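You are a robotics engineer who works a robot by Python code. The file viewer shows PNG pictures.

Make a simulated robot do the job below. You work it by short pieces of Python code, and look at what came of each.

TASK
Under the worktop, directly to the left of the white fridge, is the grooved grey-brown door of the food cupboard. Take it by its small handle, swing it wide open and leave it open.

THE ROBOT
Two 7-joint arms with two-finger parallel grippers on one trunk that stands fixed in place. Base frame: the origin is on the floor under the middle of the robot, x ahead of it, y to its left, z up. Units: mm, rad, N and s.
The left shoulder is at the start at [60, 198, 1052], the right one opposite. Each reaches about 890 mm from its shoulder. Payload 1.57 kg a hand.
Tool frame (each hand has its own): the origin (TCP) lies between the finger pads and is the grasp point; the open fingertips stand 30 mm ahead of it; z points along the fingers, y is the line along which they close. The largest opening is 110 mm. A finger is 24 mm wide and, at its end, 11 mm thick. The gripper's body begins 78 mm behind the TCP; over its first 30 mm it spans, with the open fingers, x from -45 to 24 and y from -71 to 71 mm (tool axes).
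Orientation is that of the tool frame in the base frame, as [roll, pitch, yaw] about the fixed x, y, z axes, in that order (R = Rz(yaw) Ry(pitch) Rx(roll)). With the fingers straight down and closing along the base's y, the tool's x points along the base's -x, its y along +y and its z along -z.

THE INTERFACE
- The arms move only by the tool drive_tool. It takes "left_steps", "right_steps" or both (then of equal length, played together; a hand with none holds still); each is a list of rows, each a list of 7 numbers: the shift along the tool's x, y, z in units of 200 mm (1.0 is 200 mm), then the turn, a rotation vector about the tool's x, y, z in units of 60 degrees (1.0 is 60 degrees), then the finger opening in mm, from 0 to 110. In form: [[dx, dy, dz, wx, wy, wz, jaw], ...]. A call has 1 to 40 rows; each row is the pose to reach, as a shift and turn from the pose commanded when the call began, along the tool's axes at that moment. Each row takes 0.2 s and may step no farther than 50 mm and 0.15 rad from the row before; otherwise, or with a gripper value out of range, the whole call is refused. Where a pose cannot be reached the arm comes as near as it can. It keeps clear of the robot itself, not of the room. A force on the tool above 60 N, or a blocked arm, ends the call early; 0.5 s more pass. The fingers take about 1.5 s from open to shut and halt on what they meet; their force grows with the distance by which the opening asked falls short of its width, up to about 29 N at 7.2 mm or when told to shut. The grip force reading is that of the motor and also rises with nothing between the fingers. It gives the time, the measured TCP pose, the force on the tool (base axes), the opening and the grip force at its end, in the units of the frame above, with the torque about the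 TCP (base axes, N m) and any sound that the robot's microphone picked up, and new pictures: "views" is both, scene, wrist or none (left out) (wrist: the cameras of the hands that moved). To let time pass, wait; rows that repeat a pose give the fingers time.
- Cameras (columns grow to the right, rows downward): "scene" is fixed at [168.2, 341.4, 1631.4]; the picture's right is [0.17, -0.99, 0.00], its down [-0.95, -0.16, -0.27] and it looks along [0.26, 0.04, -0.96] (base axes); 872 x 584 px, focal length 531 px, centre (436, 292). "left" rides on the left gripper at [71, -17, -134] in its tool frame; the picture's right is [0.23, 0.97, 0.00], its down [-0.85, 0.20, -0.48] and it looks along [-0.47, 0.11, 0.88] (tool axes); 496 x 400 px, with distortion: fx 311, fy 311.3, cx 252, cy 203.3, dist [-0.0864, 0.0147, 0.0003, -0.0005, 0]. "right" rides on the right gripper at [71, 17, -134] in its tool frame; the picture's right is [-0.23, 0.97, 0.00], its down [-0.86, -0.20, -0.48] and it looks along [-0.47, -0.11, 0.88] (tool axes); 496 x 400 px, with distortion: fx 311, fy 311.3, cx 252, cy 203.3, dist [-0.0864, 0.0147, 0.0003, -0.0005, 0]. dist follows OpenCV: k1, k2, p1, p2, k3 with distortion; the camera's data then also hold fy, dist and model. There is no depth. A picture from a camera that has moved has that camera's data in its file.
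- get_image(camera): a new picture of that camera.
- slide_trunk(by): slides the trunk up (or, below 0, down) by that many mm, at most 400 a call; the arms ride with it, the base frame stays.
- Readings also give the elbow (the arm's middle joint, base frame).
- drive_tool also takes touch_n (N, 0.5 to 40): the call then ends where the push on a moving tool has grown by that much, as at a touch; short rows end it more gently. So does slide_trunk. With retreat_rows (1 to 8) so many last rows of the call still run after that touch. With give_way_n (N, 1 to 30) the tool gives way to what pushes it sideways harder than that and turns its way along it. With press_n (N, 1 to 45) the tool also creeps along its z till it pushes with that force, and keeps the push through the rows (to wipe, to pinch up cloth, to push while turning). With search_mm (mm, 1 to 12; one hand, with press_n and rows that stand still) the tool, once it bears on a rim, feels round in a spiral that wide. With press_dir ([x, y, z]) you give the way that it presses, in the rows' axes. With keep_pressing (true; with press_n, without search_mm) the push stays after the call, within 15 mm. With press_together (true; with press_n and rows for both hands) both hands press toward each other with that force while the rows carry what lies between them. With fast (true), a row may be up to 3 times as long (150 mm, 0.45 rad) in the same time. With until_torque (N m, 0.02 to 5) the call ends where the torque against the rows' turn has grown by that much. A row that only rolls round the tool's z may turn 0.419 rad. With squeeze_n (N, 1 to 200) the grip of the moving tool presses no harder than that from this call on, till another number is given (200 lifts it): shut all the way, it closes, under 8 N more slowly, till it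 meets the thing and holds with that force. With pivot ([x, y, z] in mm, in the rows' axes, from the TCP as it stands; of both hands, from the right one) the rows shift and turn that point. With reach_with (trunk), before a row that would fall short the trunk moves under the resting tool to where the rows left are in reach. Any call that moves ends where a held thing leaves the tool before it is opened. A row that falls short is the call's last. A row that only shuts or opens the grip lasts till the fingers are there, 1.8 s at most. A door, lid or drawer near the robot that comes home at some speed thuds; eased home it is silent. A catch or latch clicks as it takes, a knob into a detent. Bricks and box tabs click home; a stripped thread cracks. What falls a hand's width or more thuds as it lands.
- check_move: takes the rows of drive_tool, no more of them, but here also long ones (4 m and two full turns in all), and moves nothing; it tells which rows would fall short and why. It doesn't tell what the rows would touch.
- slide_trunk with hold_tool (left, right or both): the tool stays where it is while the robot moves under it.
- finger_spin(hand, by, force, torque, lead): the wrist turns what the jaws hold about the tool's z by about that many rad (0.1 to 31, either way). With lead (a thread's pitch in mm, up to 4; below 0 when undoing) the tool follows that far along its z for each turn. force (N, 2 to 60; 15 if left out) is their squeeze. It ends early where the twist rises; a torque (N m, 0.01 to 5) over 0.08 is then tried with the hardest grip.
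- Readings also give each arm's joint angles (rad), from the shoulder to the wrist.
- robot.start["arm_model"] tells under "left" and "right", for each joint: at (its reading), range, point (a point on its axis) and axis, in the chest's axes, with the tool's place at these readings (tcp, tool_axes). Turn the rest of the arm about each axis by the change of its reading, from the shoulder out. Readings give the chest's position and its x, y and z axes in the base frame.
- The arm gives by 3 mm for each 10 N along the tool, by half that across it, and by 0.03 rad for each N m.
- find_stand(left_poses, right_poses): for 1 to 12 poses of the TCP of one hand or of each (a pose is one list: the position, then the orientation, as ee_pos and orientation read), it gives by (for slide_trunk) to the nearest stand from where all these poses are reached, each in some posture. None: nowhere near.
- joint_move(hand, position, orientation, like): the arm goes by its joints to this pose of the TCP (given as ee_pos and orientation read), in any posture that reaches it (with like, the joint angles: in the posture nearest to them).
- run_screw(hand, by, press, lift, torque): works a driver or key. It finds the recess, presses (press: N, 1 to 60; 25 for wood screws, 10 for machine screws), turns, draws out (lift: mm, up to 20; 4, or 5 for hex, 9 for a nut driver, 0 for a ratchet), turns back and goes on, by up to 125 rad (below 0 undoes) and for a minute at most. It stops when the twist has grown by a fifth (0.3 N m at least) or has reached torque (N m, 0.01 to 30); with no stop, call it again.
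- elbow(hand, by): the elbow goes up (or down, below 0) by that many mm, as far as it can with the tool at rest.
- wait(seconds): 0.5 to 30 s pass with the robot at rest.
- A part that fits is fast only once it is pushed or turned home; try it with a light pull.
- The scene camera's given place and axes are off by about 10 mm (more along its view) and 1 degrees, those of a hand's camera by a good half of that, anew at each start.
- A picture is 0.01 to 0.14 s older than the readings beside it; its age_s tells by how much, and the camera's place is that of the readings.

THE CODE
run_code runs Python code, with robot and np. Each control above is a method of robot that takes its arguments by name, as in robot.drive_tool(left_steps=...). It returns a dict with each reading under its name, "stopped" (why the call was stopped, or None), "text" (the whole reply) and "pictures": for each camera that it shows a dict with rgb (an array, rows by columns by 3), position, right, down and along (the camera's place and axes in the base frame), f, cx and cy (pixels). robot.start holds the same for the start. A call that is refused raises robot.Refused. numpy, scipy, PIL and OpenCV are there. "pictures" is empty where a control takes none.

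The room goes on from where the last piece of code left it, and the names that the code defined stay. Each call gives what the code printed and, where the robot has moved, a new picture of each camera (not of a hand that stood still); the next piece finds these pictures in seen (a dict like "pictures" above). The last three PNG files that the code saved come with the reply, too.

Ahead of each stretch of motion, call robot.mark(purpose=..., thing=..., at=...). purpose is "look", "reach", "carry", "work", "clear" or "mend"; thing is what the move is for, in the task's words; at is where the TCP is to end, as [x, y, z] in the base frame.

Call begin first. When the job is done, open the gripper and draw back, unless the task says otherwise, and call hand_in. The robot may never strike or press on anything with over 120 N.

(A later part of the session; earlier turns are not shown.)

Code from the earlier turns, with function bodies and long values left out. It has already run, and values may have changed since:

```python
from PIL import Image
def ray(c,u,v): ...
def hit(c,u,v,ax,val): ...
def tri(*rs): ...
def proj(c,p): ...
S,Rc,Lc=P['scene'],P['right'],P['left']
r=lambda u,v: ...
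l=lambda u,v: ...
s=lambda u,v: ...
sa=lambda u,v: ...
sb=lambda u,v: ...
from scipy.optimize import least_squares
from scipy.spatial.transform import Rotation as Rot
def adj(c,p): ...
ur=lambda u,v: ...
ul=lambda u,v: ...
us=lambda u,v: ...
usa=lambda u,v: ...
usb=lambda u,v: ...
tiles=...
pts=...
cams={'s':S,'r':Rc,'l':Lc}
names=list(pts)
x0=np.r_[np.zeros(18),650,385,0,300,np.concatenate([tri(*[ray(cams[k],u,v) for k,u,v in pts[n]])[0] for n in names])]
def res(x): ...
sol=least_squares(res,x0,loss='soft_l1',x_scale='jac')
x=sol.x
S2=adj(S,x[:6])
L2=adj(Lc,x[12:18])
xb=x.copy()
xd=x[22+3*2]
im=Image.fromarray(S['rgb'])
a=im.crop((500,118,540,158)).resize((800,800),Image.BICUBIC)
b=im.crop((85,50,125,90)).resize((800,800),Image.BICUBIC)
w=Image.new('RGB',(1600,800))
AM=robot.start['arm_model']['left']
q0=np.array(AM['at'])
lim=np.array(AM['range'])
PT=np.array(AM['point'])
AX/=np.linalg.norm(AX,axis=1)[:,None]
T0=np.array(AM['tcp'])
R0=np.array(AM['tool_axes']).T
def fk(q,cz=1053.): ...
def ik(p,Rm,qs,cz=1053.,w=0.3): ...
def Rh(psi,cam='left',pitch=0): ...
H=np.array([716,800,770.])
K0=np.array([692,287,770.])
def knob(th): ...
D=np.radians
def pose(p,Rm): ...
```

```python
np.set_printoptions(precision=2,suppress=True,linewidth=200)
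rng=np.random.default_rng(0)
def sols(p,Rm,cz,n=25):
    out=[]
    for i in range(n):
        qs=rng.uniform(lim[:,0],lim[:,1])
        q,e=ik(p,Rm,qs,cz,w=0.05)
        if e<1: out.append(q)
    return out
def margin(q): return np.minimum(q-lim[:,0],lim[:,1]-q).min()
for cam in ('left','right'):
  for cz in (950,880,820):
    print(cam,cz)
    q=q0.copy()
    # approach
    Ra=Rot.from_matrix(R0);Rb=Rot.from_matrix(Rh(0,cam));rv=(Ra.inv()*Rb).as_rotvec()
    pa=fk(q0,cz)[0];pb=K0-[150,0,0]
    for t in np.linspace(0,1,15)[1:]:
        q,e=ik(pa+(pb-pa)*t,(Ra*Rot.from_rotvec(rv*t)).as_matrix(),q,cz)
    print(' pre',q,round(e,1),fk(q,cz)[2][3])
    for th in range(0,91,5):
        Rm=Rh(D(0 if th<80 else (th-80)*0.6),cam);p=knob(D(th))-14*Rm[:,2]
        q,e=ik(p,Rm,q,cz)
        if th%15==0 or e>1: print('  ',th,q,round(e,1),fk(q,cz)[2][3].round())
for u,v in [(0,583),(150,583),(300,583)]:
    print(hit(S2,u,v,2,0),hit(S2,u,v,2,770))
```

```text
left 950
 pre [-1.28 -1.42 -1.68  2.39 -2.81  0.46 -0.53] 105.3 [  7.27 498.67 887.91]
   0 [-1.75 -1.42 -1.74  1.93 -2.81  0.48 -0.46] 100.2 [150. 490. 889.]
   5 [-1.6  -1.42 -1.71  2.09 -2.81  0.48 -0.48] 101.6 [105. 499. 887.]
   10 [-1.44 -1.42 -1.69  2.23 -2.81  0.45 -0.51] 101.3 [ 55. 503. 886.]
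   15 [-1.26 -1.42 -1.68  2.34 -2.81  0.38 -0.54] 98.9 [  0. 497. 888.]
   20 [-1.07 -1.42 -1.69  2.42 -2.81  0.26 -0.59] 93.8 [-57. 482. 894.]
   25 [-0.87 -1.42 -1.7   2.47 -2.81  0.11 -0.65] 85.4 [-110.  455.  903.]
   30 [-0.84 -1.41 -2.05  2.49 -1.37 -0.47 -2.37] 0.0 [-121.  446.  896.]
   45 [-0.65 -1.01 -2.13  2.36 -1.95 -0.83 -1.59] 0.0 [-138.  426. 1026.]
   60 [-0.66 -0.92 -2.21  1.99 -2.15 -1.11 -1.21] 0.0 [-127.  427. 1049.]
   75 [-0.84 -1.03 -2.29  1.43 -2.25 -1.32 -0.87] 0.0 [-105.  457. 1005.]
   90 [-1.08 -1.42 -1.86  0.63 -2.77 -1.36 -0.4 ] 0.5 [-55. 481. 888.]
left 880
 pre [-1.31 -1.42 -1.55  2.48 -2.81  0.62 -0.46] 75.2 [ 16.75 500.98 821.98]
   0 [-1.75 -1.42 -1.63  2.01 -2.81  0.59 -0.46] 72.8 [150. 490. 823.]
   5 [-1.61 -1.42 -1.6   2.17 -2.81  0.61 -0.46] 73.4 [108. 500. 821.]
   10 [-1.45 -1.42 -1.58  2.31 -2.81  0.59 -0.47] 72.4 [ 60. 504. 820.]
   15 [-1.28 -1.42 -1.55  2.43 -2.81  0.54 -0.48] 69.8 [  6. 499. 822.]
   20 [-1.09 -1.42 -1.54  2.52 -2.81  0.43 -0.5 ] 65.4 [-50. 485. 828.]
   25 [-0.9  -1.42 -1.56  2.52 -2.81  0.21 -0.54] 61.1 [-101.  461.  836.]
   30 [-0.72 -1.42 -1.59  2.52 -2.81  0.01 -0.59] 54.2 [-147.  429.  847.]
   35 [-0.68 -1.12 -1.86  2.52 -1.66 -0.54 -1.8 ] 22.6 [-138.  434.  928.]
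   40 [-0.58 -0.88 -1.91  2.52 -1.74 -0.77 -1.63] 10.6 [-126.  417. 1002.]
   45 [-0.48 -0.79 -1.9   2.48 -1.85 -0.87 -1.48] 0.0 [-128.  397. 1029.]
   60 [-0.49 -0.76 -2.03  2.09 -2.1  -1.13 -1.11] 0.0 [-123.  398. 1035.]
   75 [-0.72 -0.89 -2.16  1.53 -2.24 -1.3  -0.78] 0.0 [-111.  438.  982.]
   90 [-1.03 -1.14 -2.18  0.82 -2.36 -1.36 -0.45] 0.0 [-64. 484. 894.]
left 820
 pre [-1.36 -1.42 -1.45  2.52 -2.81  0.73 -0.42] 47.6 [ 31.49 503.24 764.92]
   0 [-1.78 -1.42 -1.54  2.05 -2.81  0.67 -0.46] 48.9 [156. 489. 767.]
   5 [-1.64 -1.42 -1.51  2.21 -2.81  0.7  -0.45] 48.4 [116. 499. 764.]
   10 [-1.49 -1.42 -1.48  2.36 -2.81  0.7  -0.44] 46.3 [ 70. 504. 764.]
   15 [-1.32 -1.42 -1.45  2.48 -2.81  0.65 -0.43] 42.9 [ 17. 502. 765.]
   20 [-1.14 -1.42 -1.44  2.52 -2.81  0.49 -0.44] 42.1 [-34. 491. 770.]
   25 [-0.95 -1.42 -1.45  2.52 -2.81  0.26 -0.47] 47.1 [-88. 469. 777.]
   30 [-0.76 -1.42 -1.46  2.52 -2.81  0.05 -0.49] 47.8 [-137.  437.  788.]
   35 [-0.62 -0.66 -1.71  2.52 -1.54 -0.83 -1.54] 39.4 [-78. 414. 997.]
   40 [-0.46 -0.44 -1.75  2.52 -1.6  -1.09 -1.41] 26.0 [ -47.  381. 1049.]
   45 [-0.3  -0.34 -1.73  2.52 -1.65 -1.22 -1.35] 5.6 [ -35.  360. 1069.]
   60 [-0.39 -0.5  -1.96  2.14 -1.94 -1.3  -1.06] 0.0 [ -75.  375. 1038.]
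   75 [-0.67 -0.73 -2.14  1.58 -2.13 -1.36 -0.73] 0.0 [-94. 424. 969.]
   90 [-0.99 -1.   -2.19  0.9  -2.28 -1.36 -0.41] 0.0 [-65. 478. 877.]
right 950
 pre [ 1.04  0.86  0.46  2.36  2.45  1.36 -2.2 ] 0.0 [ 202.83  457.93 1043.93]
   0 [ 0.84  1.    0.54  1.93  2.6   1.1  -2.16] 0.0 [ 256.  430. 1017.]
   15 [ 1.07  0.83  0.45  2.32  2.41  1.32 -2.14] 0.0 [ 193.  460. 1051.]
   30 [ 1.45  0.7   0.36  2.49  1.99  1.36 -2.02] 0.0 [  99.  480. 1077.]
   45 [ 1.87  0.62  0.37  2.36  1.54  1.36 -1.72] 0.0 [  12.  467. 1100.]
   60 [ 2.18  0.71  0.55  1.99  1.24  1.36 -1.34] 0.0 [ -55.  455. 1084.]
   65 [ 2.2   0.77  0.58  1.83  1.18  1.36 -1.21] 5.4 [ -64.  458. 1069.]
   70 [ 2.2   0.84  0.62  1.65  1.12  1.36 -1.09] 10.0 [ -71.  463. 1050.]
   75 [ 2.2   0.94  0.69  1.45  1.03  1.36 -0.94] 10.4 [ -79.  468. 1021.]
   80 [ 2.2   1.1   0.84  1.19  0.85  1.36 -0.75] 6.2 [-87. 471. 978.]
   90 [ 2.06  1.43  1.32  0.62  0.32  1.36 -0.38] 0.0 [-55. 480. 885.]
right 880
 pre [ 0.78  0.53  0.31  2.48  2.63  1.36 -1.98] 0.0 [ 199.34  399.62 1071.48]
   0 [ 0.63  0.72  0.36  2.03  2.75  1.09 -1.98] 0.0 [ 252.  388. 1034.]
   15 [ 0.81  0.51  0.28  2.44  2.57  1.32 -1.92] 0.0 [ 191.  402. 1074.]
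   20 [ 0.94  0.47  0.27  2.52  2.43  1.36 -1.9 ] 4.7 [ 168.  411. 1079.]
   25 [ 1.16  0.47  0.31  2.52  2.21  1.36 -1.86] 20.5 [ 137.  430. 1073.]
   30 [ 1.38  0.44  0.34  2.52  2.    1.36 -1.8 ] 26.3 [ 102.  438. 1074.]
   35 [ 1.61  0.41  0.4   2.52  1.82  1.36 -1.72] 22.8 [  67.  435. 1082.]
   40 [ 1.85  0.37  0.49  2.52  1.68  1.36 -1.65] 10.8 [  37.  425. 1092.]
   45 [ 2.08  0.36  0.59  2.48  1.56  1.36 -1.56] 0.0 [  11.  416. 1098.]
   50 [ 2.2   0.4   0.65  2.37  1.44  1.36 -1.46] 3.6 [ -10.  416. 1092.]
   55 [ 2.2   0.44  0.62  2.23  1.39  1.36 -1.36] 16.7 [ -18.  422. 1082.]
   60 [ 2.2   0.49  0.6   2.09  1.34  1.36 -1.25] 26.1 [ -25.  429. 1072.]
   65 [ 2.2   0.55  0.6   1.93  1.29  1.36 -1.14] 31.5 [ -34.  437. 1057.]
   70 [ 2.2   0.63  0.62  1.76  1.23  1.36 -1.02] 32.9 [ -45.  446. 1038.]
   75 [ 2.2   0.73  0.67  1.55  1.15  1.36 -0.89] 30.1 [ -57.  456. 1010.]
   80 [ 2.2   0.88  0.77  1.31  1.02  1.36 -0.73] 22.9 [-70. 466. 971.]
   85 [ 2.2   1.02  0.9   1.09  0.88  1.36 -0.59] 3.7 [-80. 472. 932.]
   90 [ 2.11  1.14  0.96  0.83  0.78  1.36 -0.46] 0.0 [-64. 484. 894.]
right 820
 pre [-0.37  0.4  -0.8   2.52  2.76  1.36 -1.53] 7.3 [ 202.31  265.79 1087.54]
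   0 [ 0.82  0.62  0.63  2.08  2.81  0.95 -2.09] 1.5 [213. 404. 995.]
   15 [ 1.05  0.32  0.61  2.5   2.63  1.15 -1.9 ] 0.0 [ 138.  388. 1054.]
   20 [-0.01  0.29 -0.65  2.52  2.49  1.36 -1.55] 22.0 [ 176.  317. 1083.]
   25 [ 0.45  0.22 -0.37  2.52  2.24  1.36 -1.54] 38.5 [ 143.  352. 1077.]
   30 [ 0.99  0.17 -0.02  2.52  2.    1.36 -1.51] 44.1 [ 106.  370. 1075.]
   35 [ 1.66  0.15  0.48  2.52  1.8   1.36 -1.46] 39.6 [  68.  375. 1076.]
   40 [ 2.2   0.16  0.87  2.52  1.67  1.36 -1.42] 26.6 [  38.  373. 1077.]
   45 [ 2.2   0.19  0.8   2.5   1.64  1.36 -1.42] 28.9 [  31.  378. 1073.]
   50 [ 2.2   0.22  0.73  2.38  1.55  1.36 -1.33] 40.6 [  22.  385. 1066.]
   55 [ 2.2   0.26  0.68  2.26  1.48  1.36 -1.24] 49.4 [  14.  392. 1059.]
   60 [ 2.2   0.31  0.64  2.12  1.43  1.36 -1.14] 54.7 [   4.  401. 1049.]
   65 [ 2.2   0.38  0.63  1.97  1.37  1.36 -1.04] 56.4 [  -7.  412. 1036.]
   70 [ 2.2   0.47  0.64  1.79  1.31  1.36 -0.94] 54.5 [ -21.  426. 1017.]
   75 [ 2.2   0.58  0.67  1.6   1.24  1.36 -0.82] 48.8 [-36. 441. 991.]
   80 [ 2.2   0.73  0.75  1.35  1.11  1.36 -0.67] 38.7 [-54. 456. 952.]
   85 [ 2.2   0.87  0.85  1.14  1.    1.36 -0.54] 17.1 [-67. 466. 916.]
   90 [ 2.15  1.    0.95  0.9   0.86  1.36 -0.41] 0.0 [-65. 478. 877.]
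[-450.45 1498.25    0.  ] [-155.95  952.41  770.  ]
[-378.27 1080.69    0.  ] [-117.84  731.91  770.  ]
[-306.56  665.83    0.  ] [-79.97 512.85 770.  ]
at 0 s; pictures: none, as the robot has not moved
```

```python
def ikm(p,Rm,qs,cz):
    # IK that keeps off the joint limits
    def f(q):
        a,b,_=fk(q,cz)
        m=np.minimum(q-lim[:,0],lim[:,1]-q)
        return np.r_[3*(a-p),900*Rot.from_matrix(b.T@Rm).as_rotvec(),3*np.exp(-m/0.12),0.05*(q-qs)]
    s=least_squares(f,qs,max_nfev=60)
    return s.x,np.linalg.norm(s.fun[:6])/3
import time
t0=time.time()
for cz in (1053,1010,980,950,920):
  for psi in (0,8,16):
    q=np.array([0.84,1.,0.54,1.93,2.6,1.1,-2.16]);out=[]
    for th in (0,15,30,40,50,60,70,75,80,85,90):
        Rm=Rh(D(psi),'right');p=knob(D(th))-14*Rm[:,2]
        q,e=ikm(p,Rm,q,cz)
        m=np.minimum(q-lim[:,0],lim[:,1]-q)
        out.append('%d:%.2f(j%d)%s'%(th,m.min(),m.argmin()+1,'!%d'%e if e>2 else ''))
    print(cz,psi,' '.join(out))
print(time.time()-t0)
```

```text
1053 0 0:0.50(j6) 15:0.49(j4) 30:0.35(j4) 40:0.30(j6) 50:0.19(j6) 60:0.12(j6) 70:0.08(j6) 75:0.07(j6) 80:0.06(j6) 85:-0.17(j6)!6 90:-0.13(j6)!37
1053 8 0:0.38(j6) 15:0.35(j7) 30:0.29(j4) 40:0.27(j6) 50:0.18(j6) 60:0.12(j6) 70:0.10(j6) 75:0.10(j6) 80:0.11(j6) 85:0.13(j6) 90:-0.07(j6)!12
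1053 16 0:0.25(j6) 15:0.21(j7) 30:0.26(j4) 40:0.23(j1) 50:0.16(j6) 60:0.12(j6) 70:0.11(j6) 75:0.12(j6) 80:0.14(j6) 85:0.16(j1) 90:0.20(j1)
1010 0 0:0.51(j5) 15:0.38(j4) 30:0.22(j4) 40:0.27(j4) 50:0.17(j6) 60:0.10(j6) 70:0.06(j6) 75:0.05(j6) 80:0.06(j6) 85:-0.06(j6) 90:-0.16(j6)!24
1010 8 0:0.34(j6) 15:0.32(j7) 30:0.17(j4) 40:0.19(j4) 50:0.16(j6) 60:0.10(j6) 70:0.08(j6) 75:0.08(j6) 80:0.09(j6) 85:0.11(j1) 90:-0.02(j6)
1010 16 0:0.22(j6) 15:0.17(j6) 30:0.13(j4) 40:0.13(j4) 50:0.14(j6) 60:0.10(j6) 70:0.09(j6) 75:0.10(j6) 80:0.12(j6) 85:0.15(j6) 90:0.18(j1)
980 0 0:0.41(j5) 15:0.31(j4) 30:0.15(j4) 40:0.20(j4) 50:0.15(j6) 60:0.07(j6) 70:0.04(j6) 75:0.04(j6) 80:0.05(j6) 85:0.01(j6) 90:-0.17(j6)!16
980 8 0:0.30(j5) 15:0.28(j4) 30:0.09(j4) 40:0.12(j4) 50:0.14(j6) 60:0.08(j6) 70:0.06(j6) 75:0.07(j6) 80:0.08(j6) 85:0.10(j6) 90:0.09(j6)
980 16 0:0.20(j6) 15:0.14(j6) 30:0.05(j4) 40:0.05(j4) 50:0.12(j6) 60:0.08(j6) 70:0.07(j6) 75:0.08(j6) 80:0.10(j6) 85:0.13(j6) 90:0.17(j1)
950 0 0:0.34(j5) 15:0.24(j4) 30:0.08(j4) 40:0.13(j4) 50:0.12(j6) 60:0.05(j6) 70:0.02(j6) 75:0.02(j6) 80:0.04(j6) 85:0.05(j6) 90:-0.17(j6)!10
950 8 0:0.23(j5) 15:0.21(j4) 30:0.01(j4) 40:0.04(j4) 50:0.11(j6) 60:0.05(j6) 70:0.04(j6) 75:0.05(j6) 80:0.06(j6) 85:0.09(j6) 90:0.12(j1)
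950 16 0:0.16(j5) 15:0.11(j6) 30:-0.03(j4) 40:-0.03(j4) 50:0.09(j6) 60:0.05(j6) 70:0.05(j6) 75:0.07(j6) 80:0.09(j6) 85:0.12(j6) 90:0.16(j6)
920 0 0:0.26(j5) 15:0.19(j4) 30:0.01(j4) 40:0.07(j4) 50:0.08(j6) 60:0.02(j6) 70:-0.00(j6) 75:0.00(j6) 80:0.02(j6) 85:0.04(j1) 90:-0.16(j6)!4
920 8 0:0.15(j5) 15:0.16(j4) 30:-0.06(j4) 40:-0.02(j4) 50:0.08(j6) 60:0.02(j6) 70:0.02(j6) 75:0.03(j6) 80:0.05(j6) 85:0.08(j6) 90:0.12(j1)
920 16 0:0.09(j5) 15:0.09(j6) 30:-0.10(j4) 40:-0.10(j4) 50:0.04(j4) 60:0.02(j6) 70:0.03(j6) 75:0.05(j6) 80:0.07(j6) 85:0.11(j6) 90:0.15(j6)
5.352935552597046
at 0 s; pictures: none, as the robot has not moved
```

```python
def cur(rd): return np.array(rd['left_ee_pos'],float),Rot.from_euler('xyz',rd['left_orientation']).as_matrix()
def rows_from(p0,Rm0,poses):
    out=[]
    for p,Rm,j in poses:
        out.append([*map(float,Rm0.T@(np.array(p)-p0)/200),*map(float,Rot.from_matrix(Rm0.T@Rm).as_rotvec()/(np.pi/3)),float(j)])
    return out
def slerp(Ra,Rb,t): return Ra@Rot.from_rotvec(Rot.from_matrix(Ra.T@Rb).as_rotvec()*t).as_matrix()
p0,Rs=cur(robot.start)
for cam in ('left','right'):
    Rg=Rh(D(8),cam);pre=K0-150*Rg[:,2]
    print(cam,np.degrees(Rot.from_matrix(Rs.T@Rg).magnitude()))
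    ps=[(p0+(pre-p0)*t,slerp(Rs,Rg,t),70) for t in np.linspace(0,1,17)[1:]]
    ps+=[(K0-14*Rg[:,2],Rg,70)]
    for th in range(5,91,5):
        Rm=Rh(D(8 if th<=80 else 8+(th-80)*.4),cam);ps.append((knob(D(th))-14*Rm[:,2],Rm,70))
    print(robot.check_move(left_steps=rows_from(p0,Rs,ps))['text'])
```

```text
left 115.62240630114083
left hand would fall short: row 8, 9, 10, 11, 12, 13, 14, 15, 16, 17, 18, 19, 20, 21, 22, 23, 24, 25, 26, 27, 28, 29, 30, 31, 32, 33, 34, 35 (row 8: joint 4 at its end (1 is at the shoulder); short by 18.0 mm and 0.105 rad; another posture of the arm reaches the last pose; with reach_with the robot looks for a place from which the rows are in reach)
right 124.79311027374449
left hand would fall short: row 35 (row 35: joint 6 at its end (1 is at the shoulder); short by 7.0 mm and 0.0 rad; another posture of the arm reaches the last pose; with reach_with the robot looks for a place from which the rows are in reach)
at 0 s; pictures: scene
```

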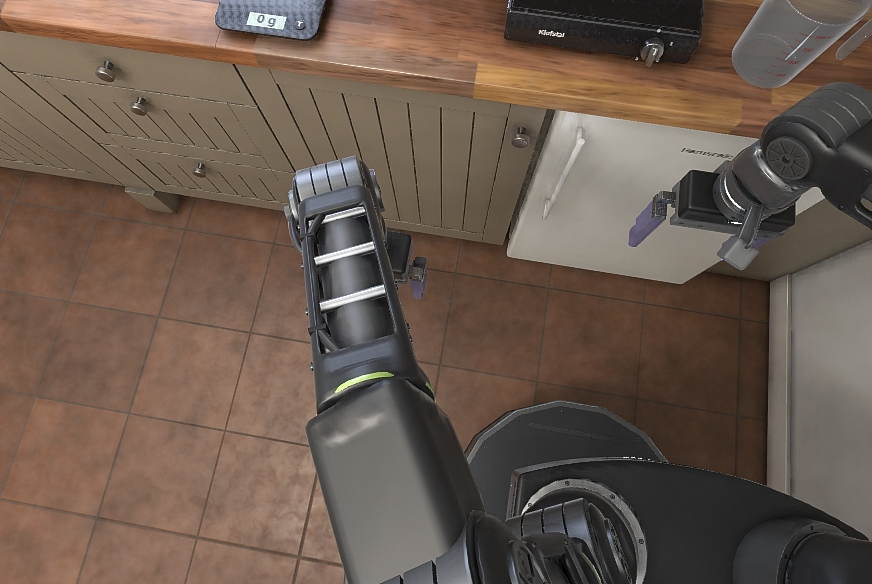

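```python
def ease(n,a=0.2):
    t=(np.arange(n)+.5)/n; v=np.minimum(1,np.minimum(t,1-t)/a+0.15); s=np.cumsum(v); return s/s[-1]
def steps(rows):
    A=np.vstack([np.zeros(7),rows]);
    return np.linalg.norm(np.diff(A[:,:3],axis=0),axis=1).max()*200, max((Rot.from_rotvec(a[3:6]*np.pi/3).inv()*Rot.from_rotvec(b[3:6]*np.pi/3)).magnitude() for a,b in zip(A[:-1],A[1:]))
Rg=Rh(D(8),'right');pre=K0-110*Rg[:,2]
ps=[(p0+(pre-p0)*t,slerp(Rs,Rg,t),110-45*t) for t in ease(18)]
rows=rows_from(p0,Rs,ps);print(steps(rows))
ck=robot.check_move(left_steps=rows)['text'];print(ck)
if 'fall short' not in ck or 'no row' in ck.lower():
    robot.mark(purpose='reach',thing='small handle of the food cupboard door',at=[float(v) for v in pre])
    r1=robot.drive_tool(left_steps=rows,views='both');print(r1['text'])
    pc,Rc_=pre.copy(),Rg.copy()
```

```text
(np.float64(23.207297491135577), 0.14143186091436416)
every row is in reach
time: 5.0
left_ee_pos: [583.2, 269.7, 772.3]
left_orientation: [-1.574, -0.001, -1.435]
left_contact_force: [0.0, 0.3, 0.3]
left_ft_torque: [-0.01, 0.01, -0.01]
left_grip_width: 64.9
left_finger_force: 0.1
left_joint angles: [1.045, 1.332, 0.532, 2.042, 2.445, 1.407, -2.426]
left_elbow: [230.1, 454.8, 1003.1]
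right_ee_pos: [459.4, 68.5, 991.3]
right_orientation: [-3.141, -0.003, 3.141]
right_contact_force: [0.2, -0.8, -0.7]
right_ft_torque: [-0.02, 0.0, 0.01]
right_grip_width: 110.2
right_finger_force: 0.1
right_joint angles: [-0.721, 0.604, -0.07, 1.546, -0.251, 1.222, 0.773]
right_elbow: [214.4, -151.0, 1318.5]
left joints allow a turn about the tool's z of: [0.524, -6.109]
trunk travel left (down, up): [-500.0, 90.0]
chest position: [0.9, 2.1, 1053.3]
chest axes: [[1.0, 0.0, -0.0016], [0.0, 1.0, -0.0011], [0.0016, 0.0011, 1.0]]
at 5 s; pictures: scene, left
```

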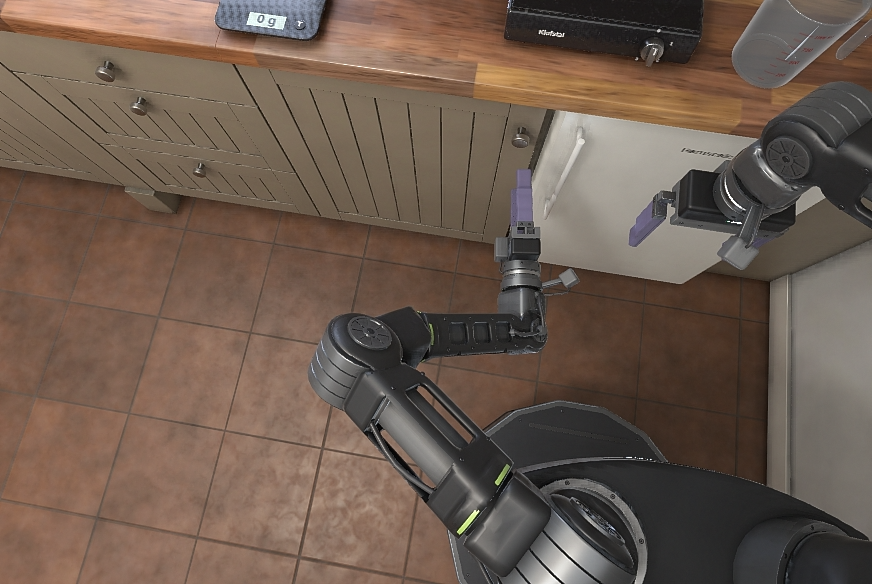

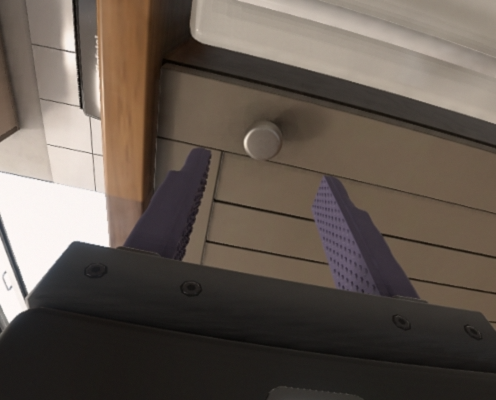

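```python
P1={k:dict(v) for k,v in seen.items()}
L1=P1['left'];S1=P1['scene']
Image.fromarray(L1['rgb']).crop((140,50,380,230)).resize((1440,1080),Image.BICUBIC).save('a.png')
Image.fromarray(S1['rgb']).crop((470,90,590,240)).resize((960,1200),Image.BICUBIC).save('b.png')
Image.fromarray(S1['rgb']).crop((220,50,520,260)).resize((1500,1050),Image.BICUBIC).save('c.png')
print({a:b for a,b in L1.items() if a!='rgb'})
pm,Rm1=cur(r1)
for sg in (1,-1):
  for xx in (-12,12):
    for yy in (32.5,43.5):
        p=pm+Rm1@[xx,sg*yy,30]
        print(xx,sg*yy,'scene',(proj(S2,p)-[470,90]+.5)*8,'hand',(proj(L1,p)-[140,50]+.5)*6,(proj(adj(L1,xb[12:18]),p)-[140,50]+.5)*6)
```

```text
{'position': array([461.1, 181.1, 789.9]), 'right': array([ 0.03, -0.23, -0.97]), 'down': array([-0.59,  0.78, -0.2 ]), 'along': array([ 0.81,  0.58, -0.11]), 'f': 311.0, 'cx': 252.0, 'cy': 203.3, 'fy': 311.3, 'dist': array([-0.09,  0.01,  0.  , -0.  ,  0.  ]), 'model': 'radial', 'age_s': 0.029}
-12 32.5 scene [345.67 792.75] hand [968.22 953.82] [1010.18  935.45]
-12 43.5 scene [339.63 813.75] hand [1071.42  975.47] [1111.96  956.66]
12 32.5 scene [451.42 795.25] hand [1044.17  739.17] [1086.79  722.74]
12 43.5 scene [444.23 816.24] hand [1152.92  764.01] [1193.99  747.08]
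-12 -32.5 scene [384.24 658.52] hand [326.52 819.56] [377.16 804.18]
-12 -43.5 scene [391.31 633.93] hand [214.1  796.11] [266.19 781.29]
12 -32.5 scene [497.38 661.12] hand [364.48 587.6 ] [416.55 574.54]
12 -43.5 scene [505.8  636.55] hand [245.04 561.63] [298.67 549.18]
at 5 s; pictures: a.png, b.png, c.png
```

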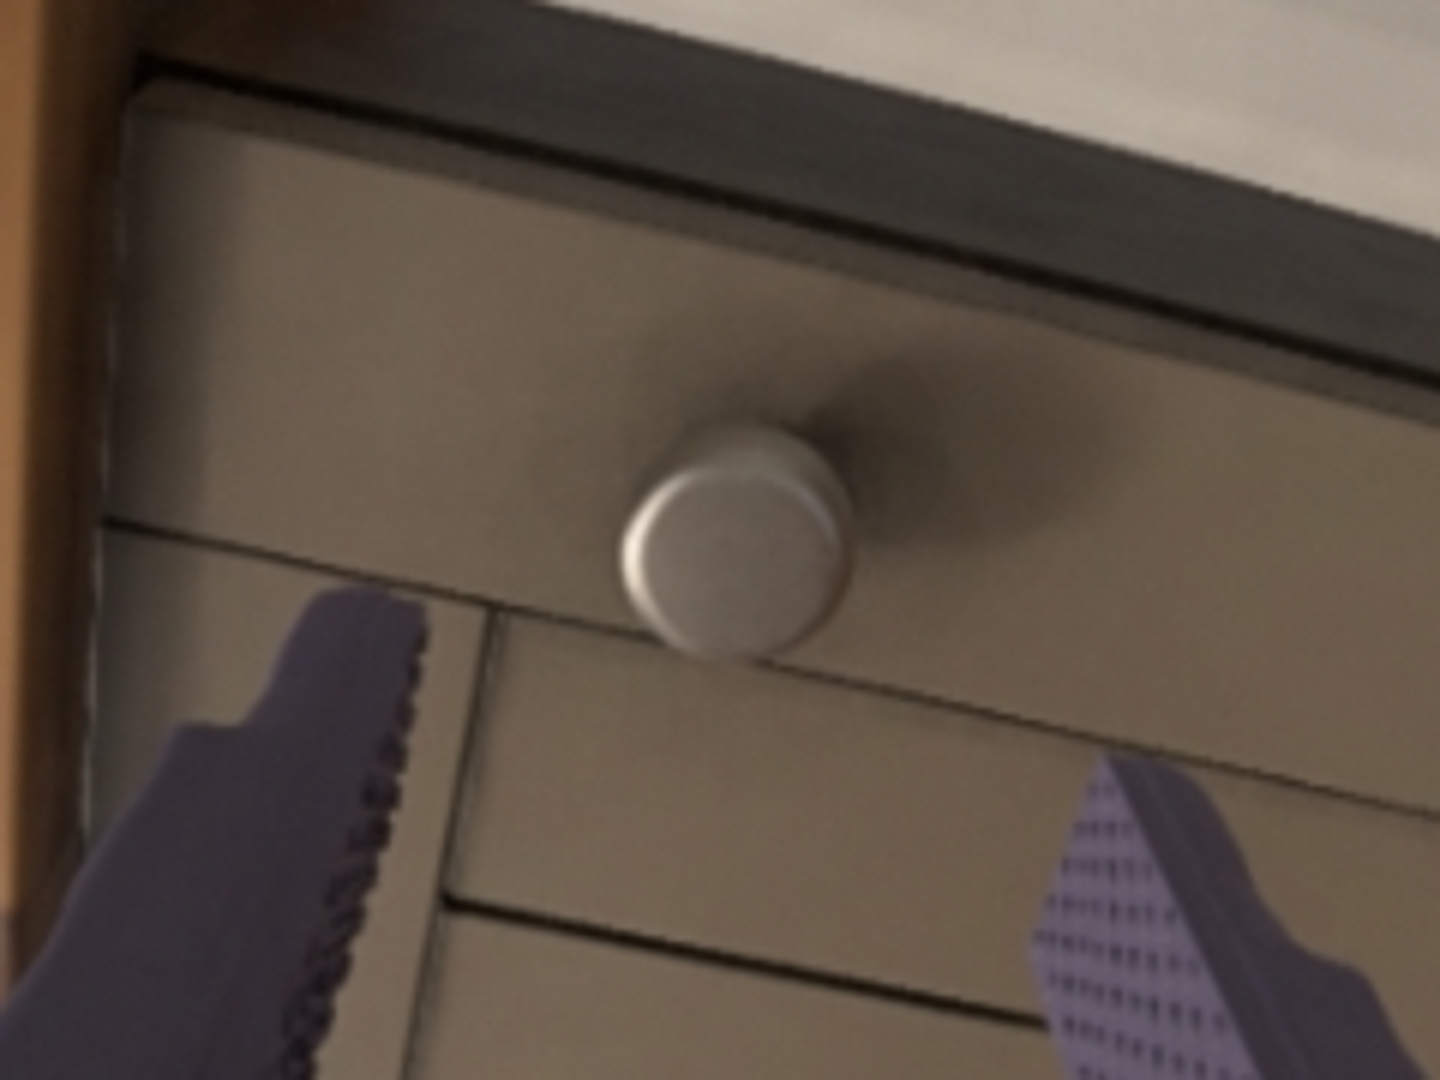

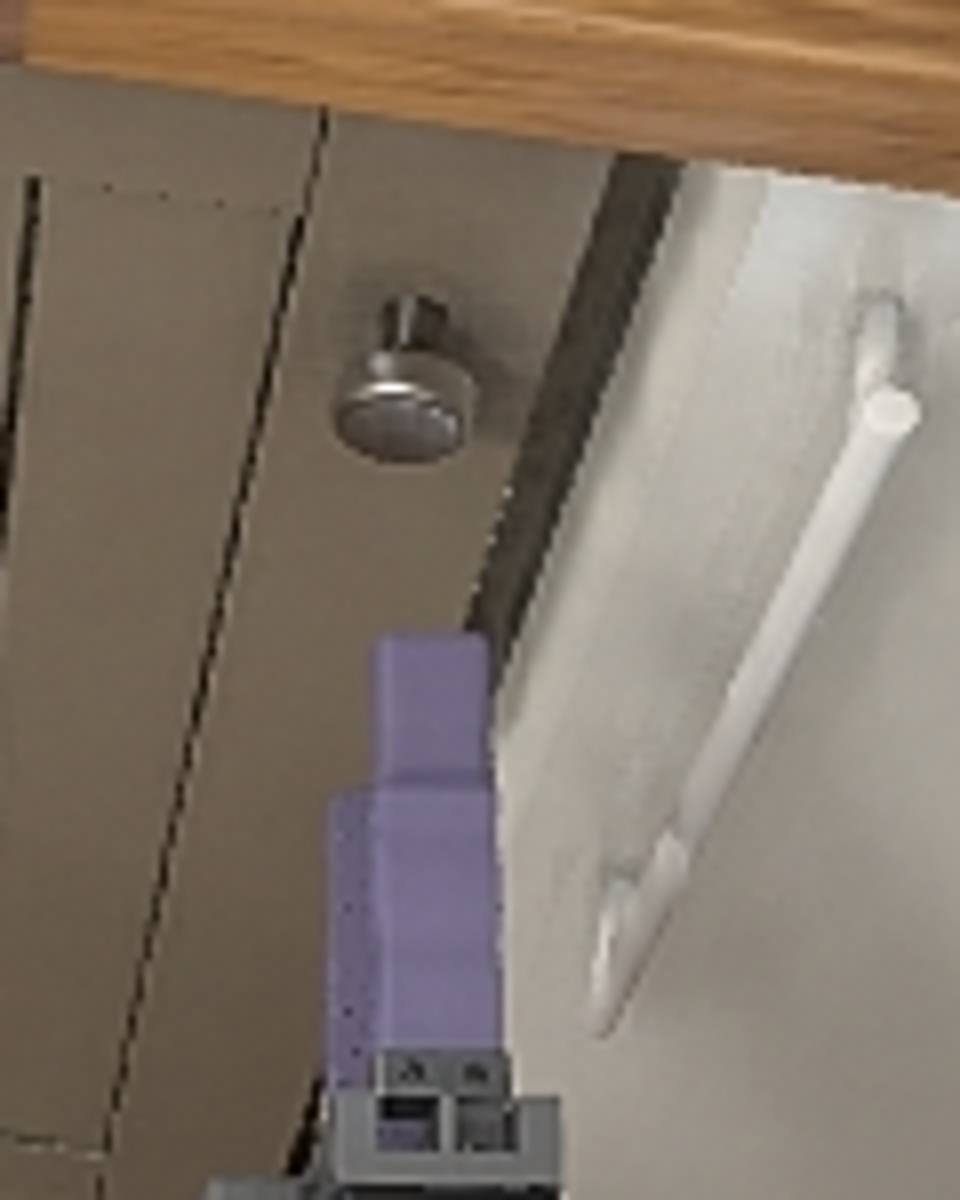

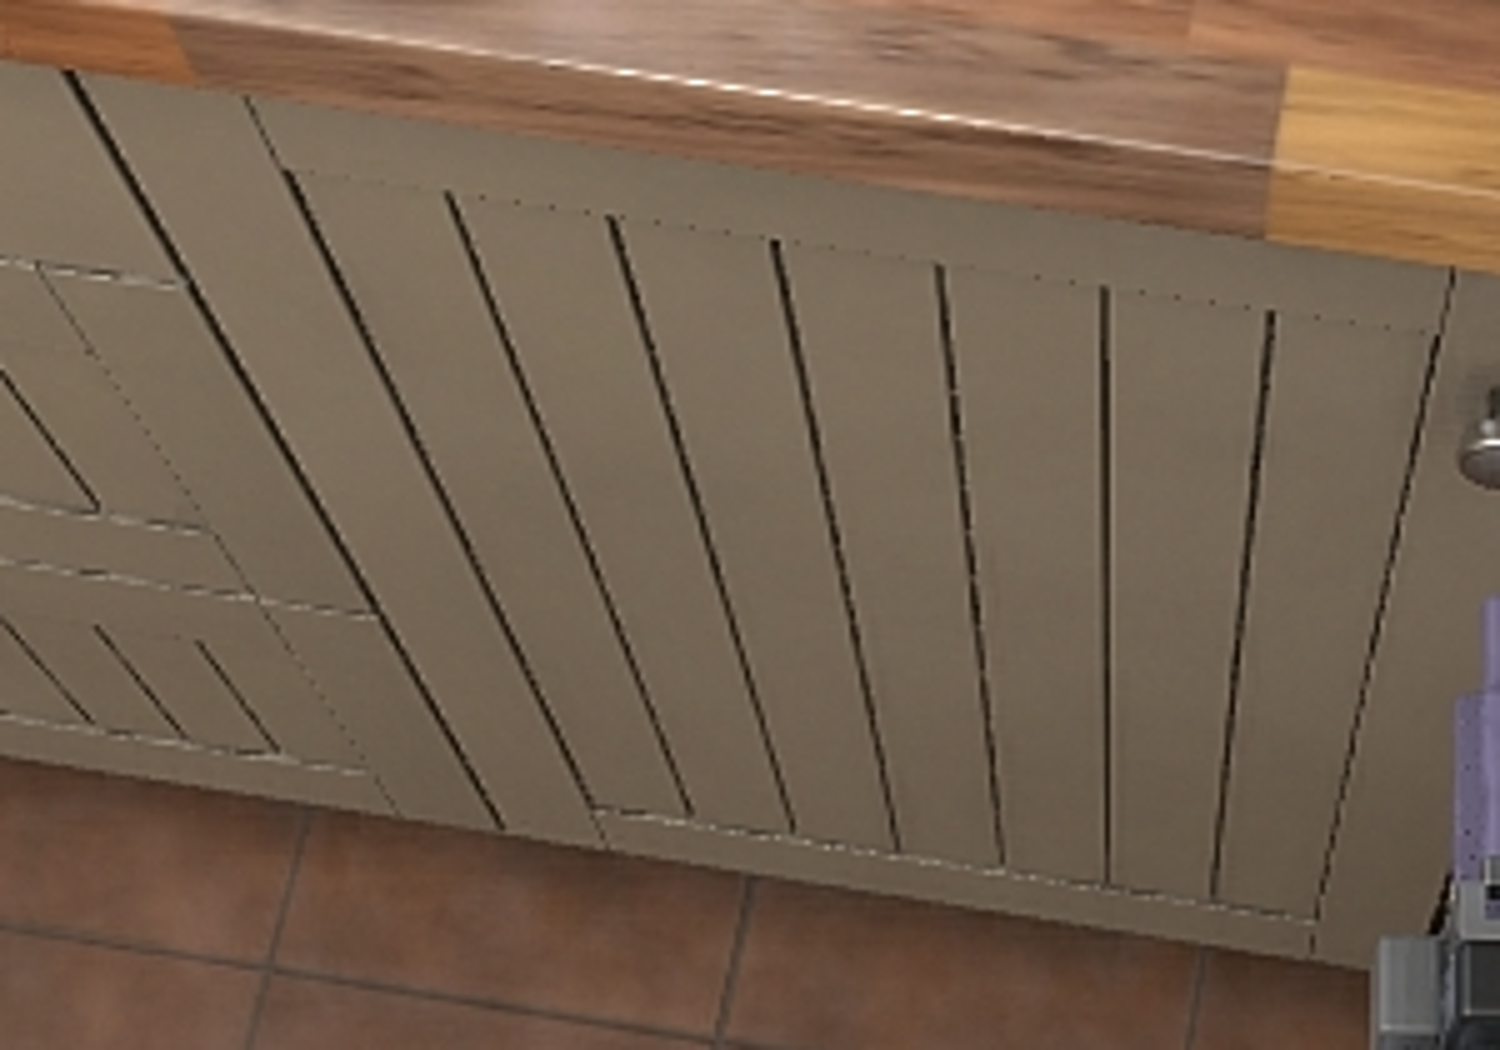

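```python
uh=lambda u,v:('h',140+u/6-.5,50+v/6-.5)
ub=lambda u,v:('s',470+u/8-.5,90+v/8-.5)
uc=lambda u,v:('s',220+u/5-.5,50+v/5-.5)
pts2=dict(pts)
for k in ('g1','g2','g3','pBR','pBL','dBR'): pts2.pop(k)
pts2['face']=[uh(733,562),ub(399,425)]
# door model: plane x=xd+sl*(y-300); grooves at yg+i*dg ; panel z from zb to zt ; edges yR,yL ; door z0..z1
def model(m):
    xd,sl,yg,dg,zb,zt,yR,yL,z0,z1=m
    F=lambda y,z:np.array([xd+sl*(y-300),y,z])
    o=[]
    for i,(u,v) in enumerate([(1439,335),(1271,311),(1105,287),(939,264),(774,240),(611,215),(449,192),(288,171)]): o.append((uc(u,v),F(yg+i*dg,zt)))
    for i,(u,v) in enumerate([(1318,918),(1213,900),(1107,886),(1003,868),(898,851),(795,835),(692,817),(593,806)]): o.append((uc(u,v),F(yg+i*dg,zb)))
    o+=[(uh(497,608),F(yg,zt)),(uh(445,903),F(yg+dg,zt)),(uh(103,521),F(yg,z1)),(uh(133,103),F(yR,z1))]
    for i,(u,v) in enumerate([(550,246),(605,257),(666,268),(720,280),(776,291),(832,304),(886,315),(937,322)]): o.append((ul(u,v),F(yg+i*dg,zb)))
    for i,(u,v) in enumerate([(890,229),(972,222),(1052,203),(1128,188),(1208,172),(1288,157),(1365,141),(1437,123)]): o.append((ur(u,v),F(yg+i*dg,zb)))
    o+=[(usa(411,820),F(yR,z0)),(ur(793,226),F(yR,z0)),(uc(503,829),F(yL,z0)),(ul(985,308),F(yL,z0))]
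    return o
known=[(uh(1108,748),pm+Rm1@[12,32.5,30]),(uh(1030,950),pm+Rm1@[-12,32.5,30]),(uh(428,600),pm+Rm1@[12,-32.5,30]),
(ul(1082,252),p0+Rs@[12,55,30]),(ul(1038,345),p0+Rs@[-12,55,30]),(ul(515,128),p0+Rs@[12,-55,30]),
(ub(376,636),pm+Rm1@[-12,-42,30]),(ub(487,634),pm+Rm1@[12,-42,30])]
names2=list(pts2)
def camsof(x): return {'s':adj(S,x[:6]),'r':adj(Rc,x[6:12]),'l':adj(Lc,x[12:18]),'h':adj(L1,x[12:18])}
C=camsof(xb)
x0=np.r_[xb[:22],716,0,318,60,220,808,255,800,160,868,np.concatenate([tri(*[ray(C[k],u,v) for k,u,v in pts2[n]])[0] for n in names2])]
def res2(x):
    C=camsof(x);out=[]
    ox,oy,a,t=x[18:22]
    for (i,j),obs in tiles.items():
        p=np.array([ox+t*(i*np.cos(a)-j*np.sin(a)),oy+t*(i*np.sin(a)+j*np.cos(a)),0])
        for k,u,v in obs: out+=list((proj(C[k],p)-[u,v])/0.8)
    for n,nm in enumerate(names2):
        for k,u,v in pts2[nm]: out+=list((proj(C[k],x[32+3*n:35+3*n])-[u,v])/0.8)
    for (k,u,v),p in model(x[22:32]): out+=list((proj(C[k],p)-[u,v])/1.0)
    for (k,u,v),p in known: out+=list((proj(C[k],p)-[u,v])/(0.7 if k=='s' else 1.5))
    out+=[(x[23]+a)/0.002]
    out+=list(x[0:3]/[7,7,12])+list(x[3:6]/0.012)
    for i in (6,12): out+=list(x[i:i+3]/4)+list(x[i+3:i+6]/0.007)
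    return np.array(out)
sol=least_squares(res2,x0,loss='soft_l1',x_scale='jac');x2=sol.x
np.set_printoptions(precision=4);print(x2[:18].reshape(3,6),x2[18:22],np.abs(sol.fun).max(),np.sqrt((sol.fun**2).mean()));print(x2[22:32])
np.set_printoptions(precision=1)
for n,nm in enumerate(names2):print(nm,x2[32+3*n:35+3*n])
C=camsof(x2)
for (k,u,v),p in known: print(k,proj(C[k],p)-[u,v])
for (k,u,v),p in model(x2[22:32]):
    if k=='h':print(k,proj(C[k],p)-[u,v])
fc=x2[-3:]
for u,v in [(620,560),(850,560),(725,662),(745,420)]: print(hit(C['h'],*uh(u,v)[1:],0,fc[0]+2))
print('L top',hit(C['s'],*uc(68,70)[1:],0,x2[22]+500*x2[23]))
print('door back corner',hit(C['h'],*uh(160,78)[1:],1,x2[28]))
for u,v in [(415,293),(407,350),(400,385)]: print('top line',hit(C['s'],*ub(u,v)[1:],2,fc[2]+7.5),hit(C['s'],*ub(u,v)[1:],2,fc[2]+14))
```

```text
[[ 1.4674 -4.6241  0.9691 -0.0186 -0.0101  0.0068]
 [ 1.0295 -2.8582 -1.2481 -0.0056 -0.0004 -0.0062]
 [-4.5621 -2.5918 -1.9748 -0.0077 -0.0083  0.0048]] [656.4339 378.9474  -0.0052 299.6261] 2.351305341295396 0.601230244764151
[716.1749   0.0048 313.9563  59.7031 225.2168 800.7671 252.1951 799.579  159.5827 861.188 ]
fBL [719.6 226.1  56. ]
fBR [ 721.5 -316.1   44.2]
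htop [676.7 185.1 821.1]
hbot [679.7 184.4 475.2]
H [706.6   2.2 791.2]
face [686.3 284.6 771.2]
h [-0.8  0.6]
h [-0.7  2.2]
h [0.5 1. ]
l [ 0.1 -3.5]
l [ 0.1 -0.2]
l [ 0.6 -2.9]
s [-0.  -0.2]
s [0.4 0.3]
h [ 0.6 -0.6]
h [-0.3  1.1]
h [0.5 0. ]
h [-0.5  0. ]
[688.3 288.9 785.7]
[688.3 281.7 756. ]
[688.3 300.6 768.5]
[688.3 266.  774.2]
L top [718.6 798.1 840.5]
door back corner [730.9 252.2 861.2]
top line [715.3 285.3 778.7] [711.2 285.8 785.2]
top line [700.8 285.3 778.7] [696.8 285.7 785.2]
top line [691.9 285.8 778.7] [687.9 286.2 785.2]
at 5 s; pictures: none, as the robot has not moved
```

```python
K0=np.array([692.5,284.6,771.2]);H=np.array([721.,797.,771.2])
g=K0-14*Rg[:,2]
ps=[(pc+(g-pc)*t,Rg,65-17*t) for t in ease(6,0.35)]
sw=[]
for th in range(4,89,4):
    Rm=Rh(D(8 if th<=76 else 8+(th-76)/3),'right');sw.append((knob(D(th))-14*Rm[:,2],Rm,48))
print(robot.check_move(left_steps=rows_from(pc,Rc_,ps+sw))['text'])
robot.mark(purpose='reach',thing='small handle of the food cupboard door',at=[float(v) for v in g])
r2=robot.drive_tool(left_steps=rows_from(pc,Rc_,ps),views='both');print(r2['text'],g)
pc=g.copy()
L2_=r2['pictures']['left'];S2_=r2['pictures']['scene']
Image.fromarray(L2_['rgb']).crop((140,110,380,290)).resize((1440,1080),Image.BICUBIC).save('a.png')
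Image.fromarray(S2_['rgb']).crop((470,90,590,240)).resize((960,1200),Image.BICUBIC).save('b.png')
```

```text
every row is in reach
time: 6.7
left_ee_pos: [678.2, 282.5, 772.7]
left_orientation: [-1.565, 0.0, -1.429]
left_contact_force: [0.2, -0.2, 0.3]
left_ft_torque: [0.02, 0.0, -0.01]
left_grip_width: 47.7
left_finger_force: 0.0
left_joint angles: [1.021, 1.464, 0.731, 1.733, 2.463, 1.138, -2.473]
left_elbow: [239.6, 434.7, 970.3]
right_ee_pos: [459.3, 68.5, 991.3]
right_orientation: [-3.141, -0.003, 3.141]
right_contact_force: [-0.1, 0.0, -0.6]
right_ft_torque: [-0.01, 0.01, -0.01]
right_grip_width: 110.2
right_finger_force: 0.0
right_joint angles: [-0.721, 0.602, -0.07, 1.543, -0.251, 1.227, 0.773]
right_elbow: [214.0, -154.4, 1313.4]
left joints allow a turn about the tool's z of: [1.047, -5.934]
trunk travel left (down, up): [-500.0, 90.0]
chest position: [1.9, 1.2, 1050.7]
chest axes: [[1.0, 0.0, -0.0018], [0.0, 1.0, -0.0011], [0.0018, 0.0011, 1.0]] [678.6 282.7 771.2]
at 7 s; pictures: scene, left, a.png, b.png
```

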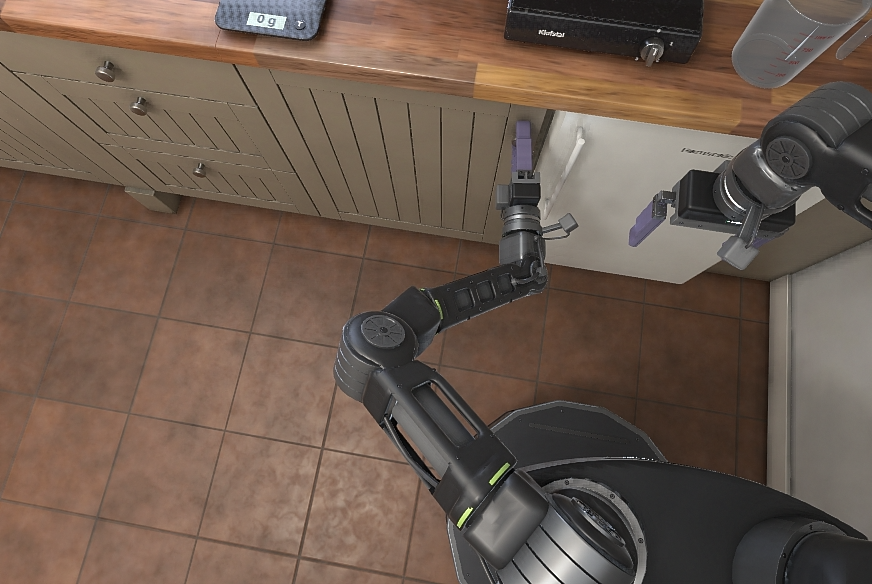

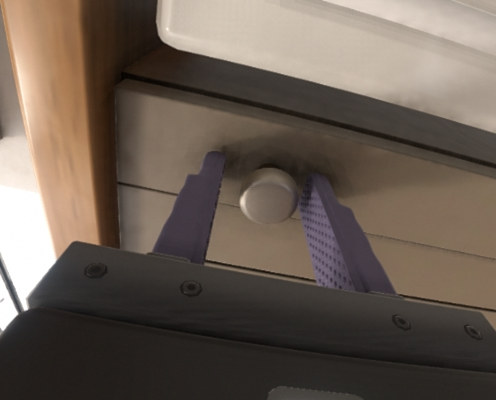

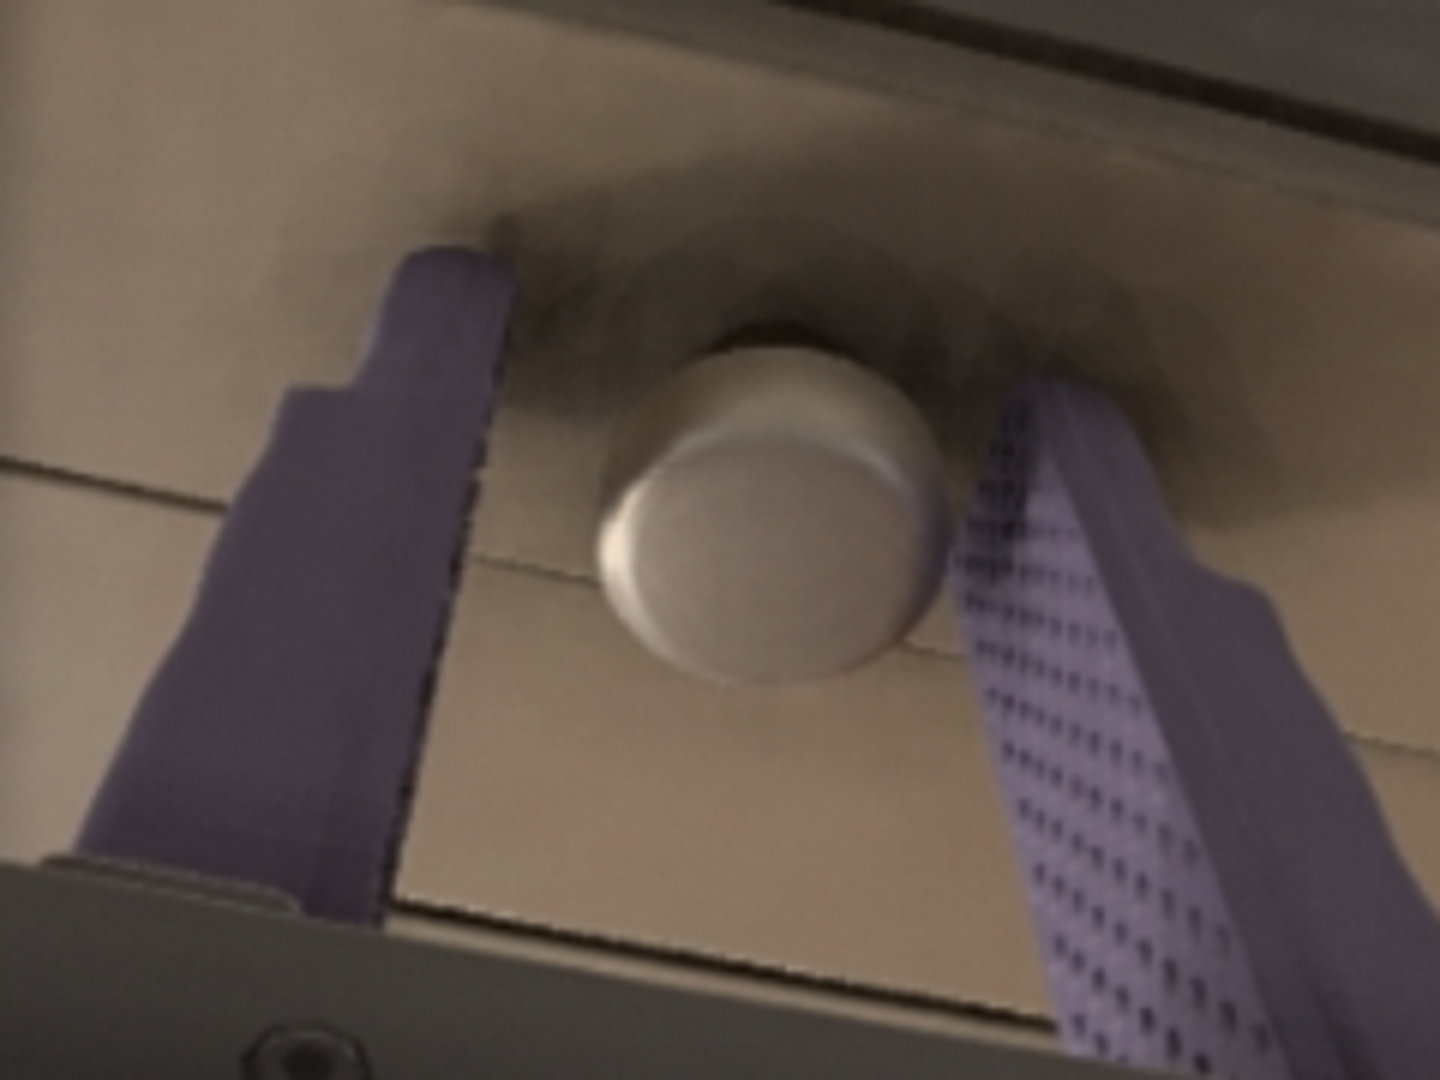

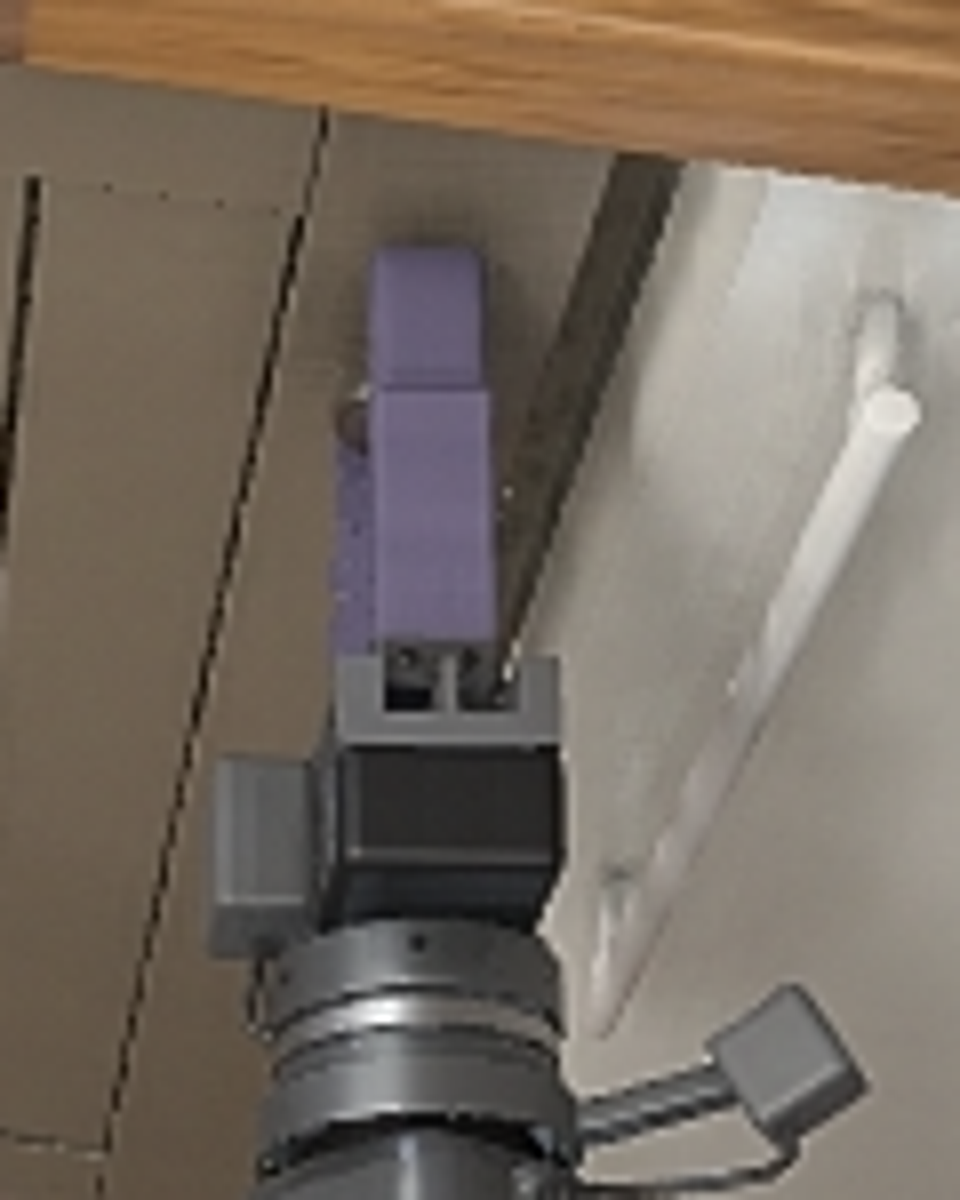

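```python
c2=adj(L2_,x2[12:18]);pm2,Rm2=cur(r2)
rr=ray(c2,140+773/6-.5,110+560/6-.5)
p,e=tri(rr,ray(C['h'],*uh(733,562)[1:]));print('hand-hand',p,e)
p,e=tri(rr,ray(C['h'],*uh(733,562)[1:]),ray(C['s'],*ub(399,425)[1:]));print('all',p,e,'tool',Rm2.T@(p-pm2))
if abs((Rm2.T@(p-pm2))[0])<3 and abs(p[2]-771.2)<2.5:
    robot.mark(purpose='reach',thing='small handle of the food cupboard door',at=[float(v) for v in g])
    r3=robot.drive_tool(left_steps=[[0,0,0,0,0,0,0]],views='both');print(r3['text'])
    Image.fromarray(r3['pictures']['left']['rgb']).crop((140,110,380,290)).resize((1440,1080),Image.BICUBIC).save('a.png')
```

```text
hand-hand [684.7 283.9 771.2] [np.float64(0.1224659744270501), np.float64(0.12246597442704718)]
all [686.2 284.6 771.1] [np.float64(0.4015985090411425), np.float64(0.11015767362362998), np.float64(0.43424261181907736)] tool [-0.9  1.6  8.2]
time: 7.6
left_ee_pos: [679.3, 282.0, 770.6]
left_orientation: [-1.572, 0.0, -1.429]
left_contact_force: [-0.3, -0.3, -2.3]
left_mean force: [-0.13, 0.21, -1.05]
left_ft_torque: [0.02, 0.07, -0.02]
left_grip_width: 31.7
left_finger_force: 28.8
left_joint angles: [1.023, 1.463, 0.73, 1.735, 2.47, 1.136, -2.475]
left_elbow: [242.8, 435.7, 972.4]
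right_ee_pos: [459.7, 68.6, 991.3]
right_orientation: [-3.141, -0.003, 3.141]
right_contact_force: [0.5, -0.3, -0.6]
right_mean force: [0.06, 0.12, 0.07]
right_ft_torque: [-0.02, -0.03, 0.02]
right_grip_width: 110.2
right_finger_force: 0.0
right_joint angles: [-0.721, 0.6, -0.068, 1.545, -0.251, 1.227, 0.773]
right_elbow: [213.3, -154.7, 1315.8]
left joints allow a turn about the tool's z of: [1.047, -5.934]
trunk travel left (down, up): [-500.0, 90.0]
chest position: [2.2, 1.5, 1051.1]
chest axes: [[1.0, 0.0, -0.0024], [0.0, 1.0, -0.0014], [0.0024, 0.0014, 1.0]]
at 8 s; pictures: scene, left, a.png
```

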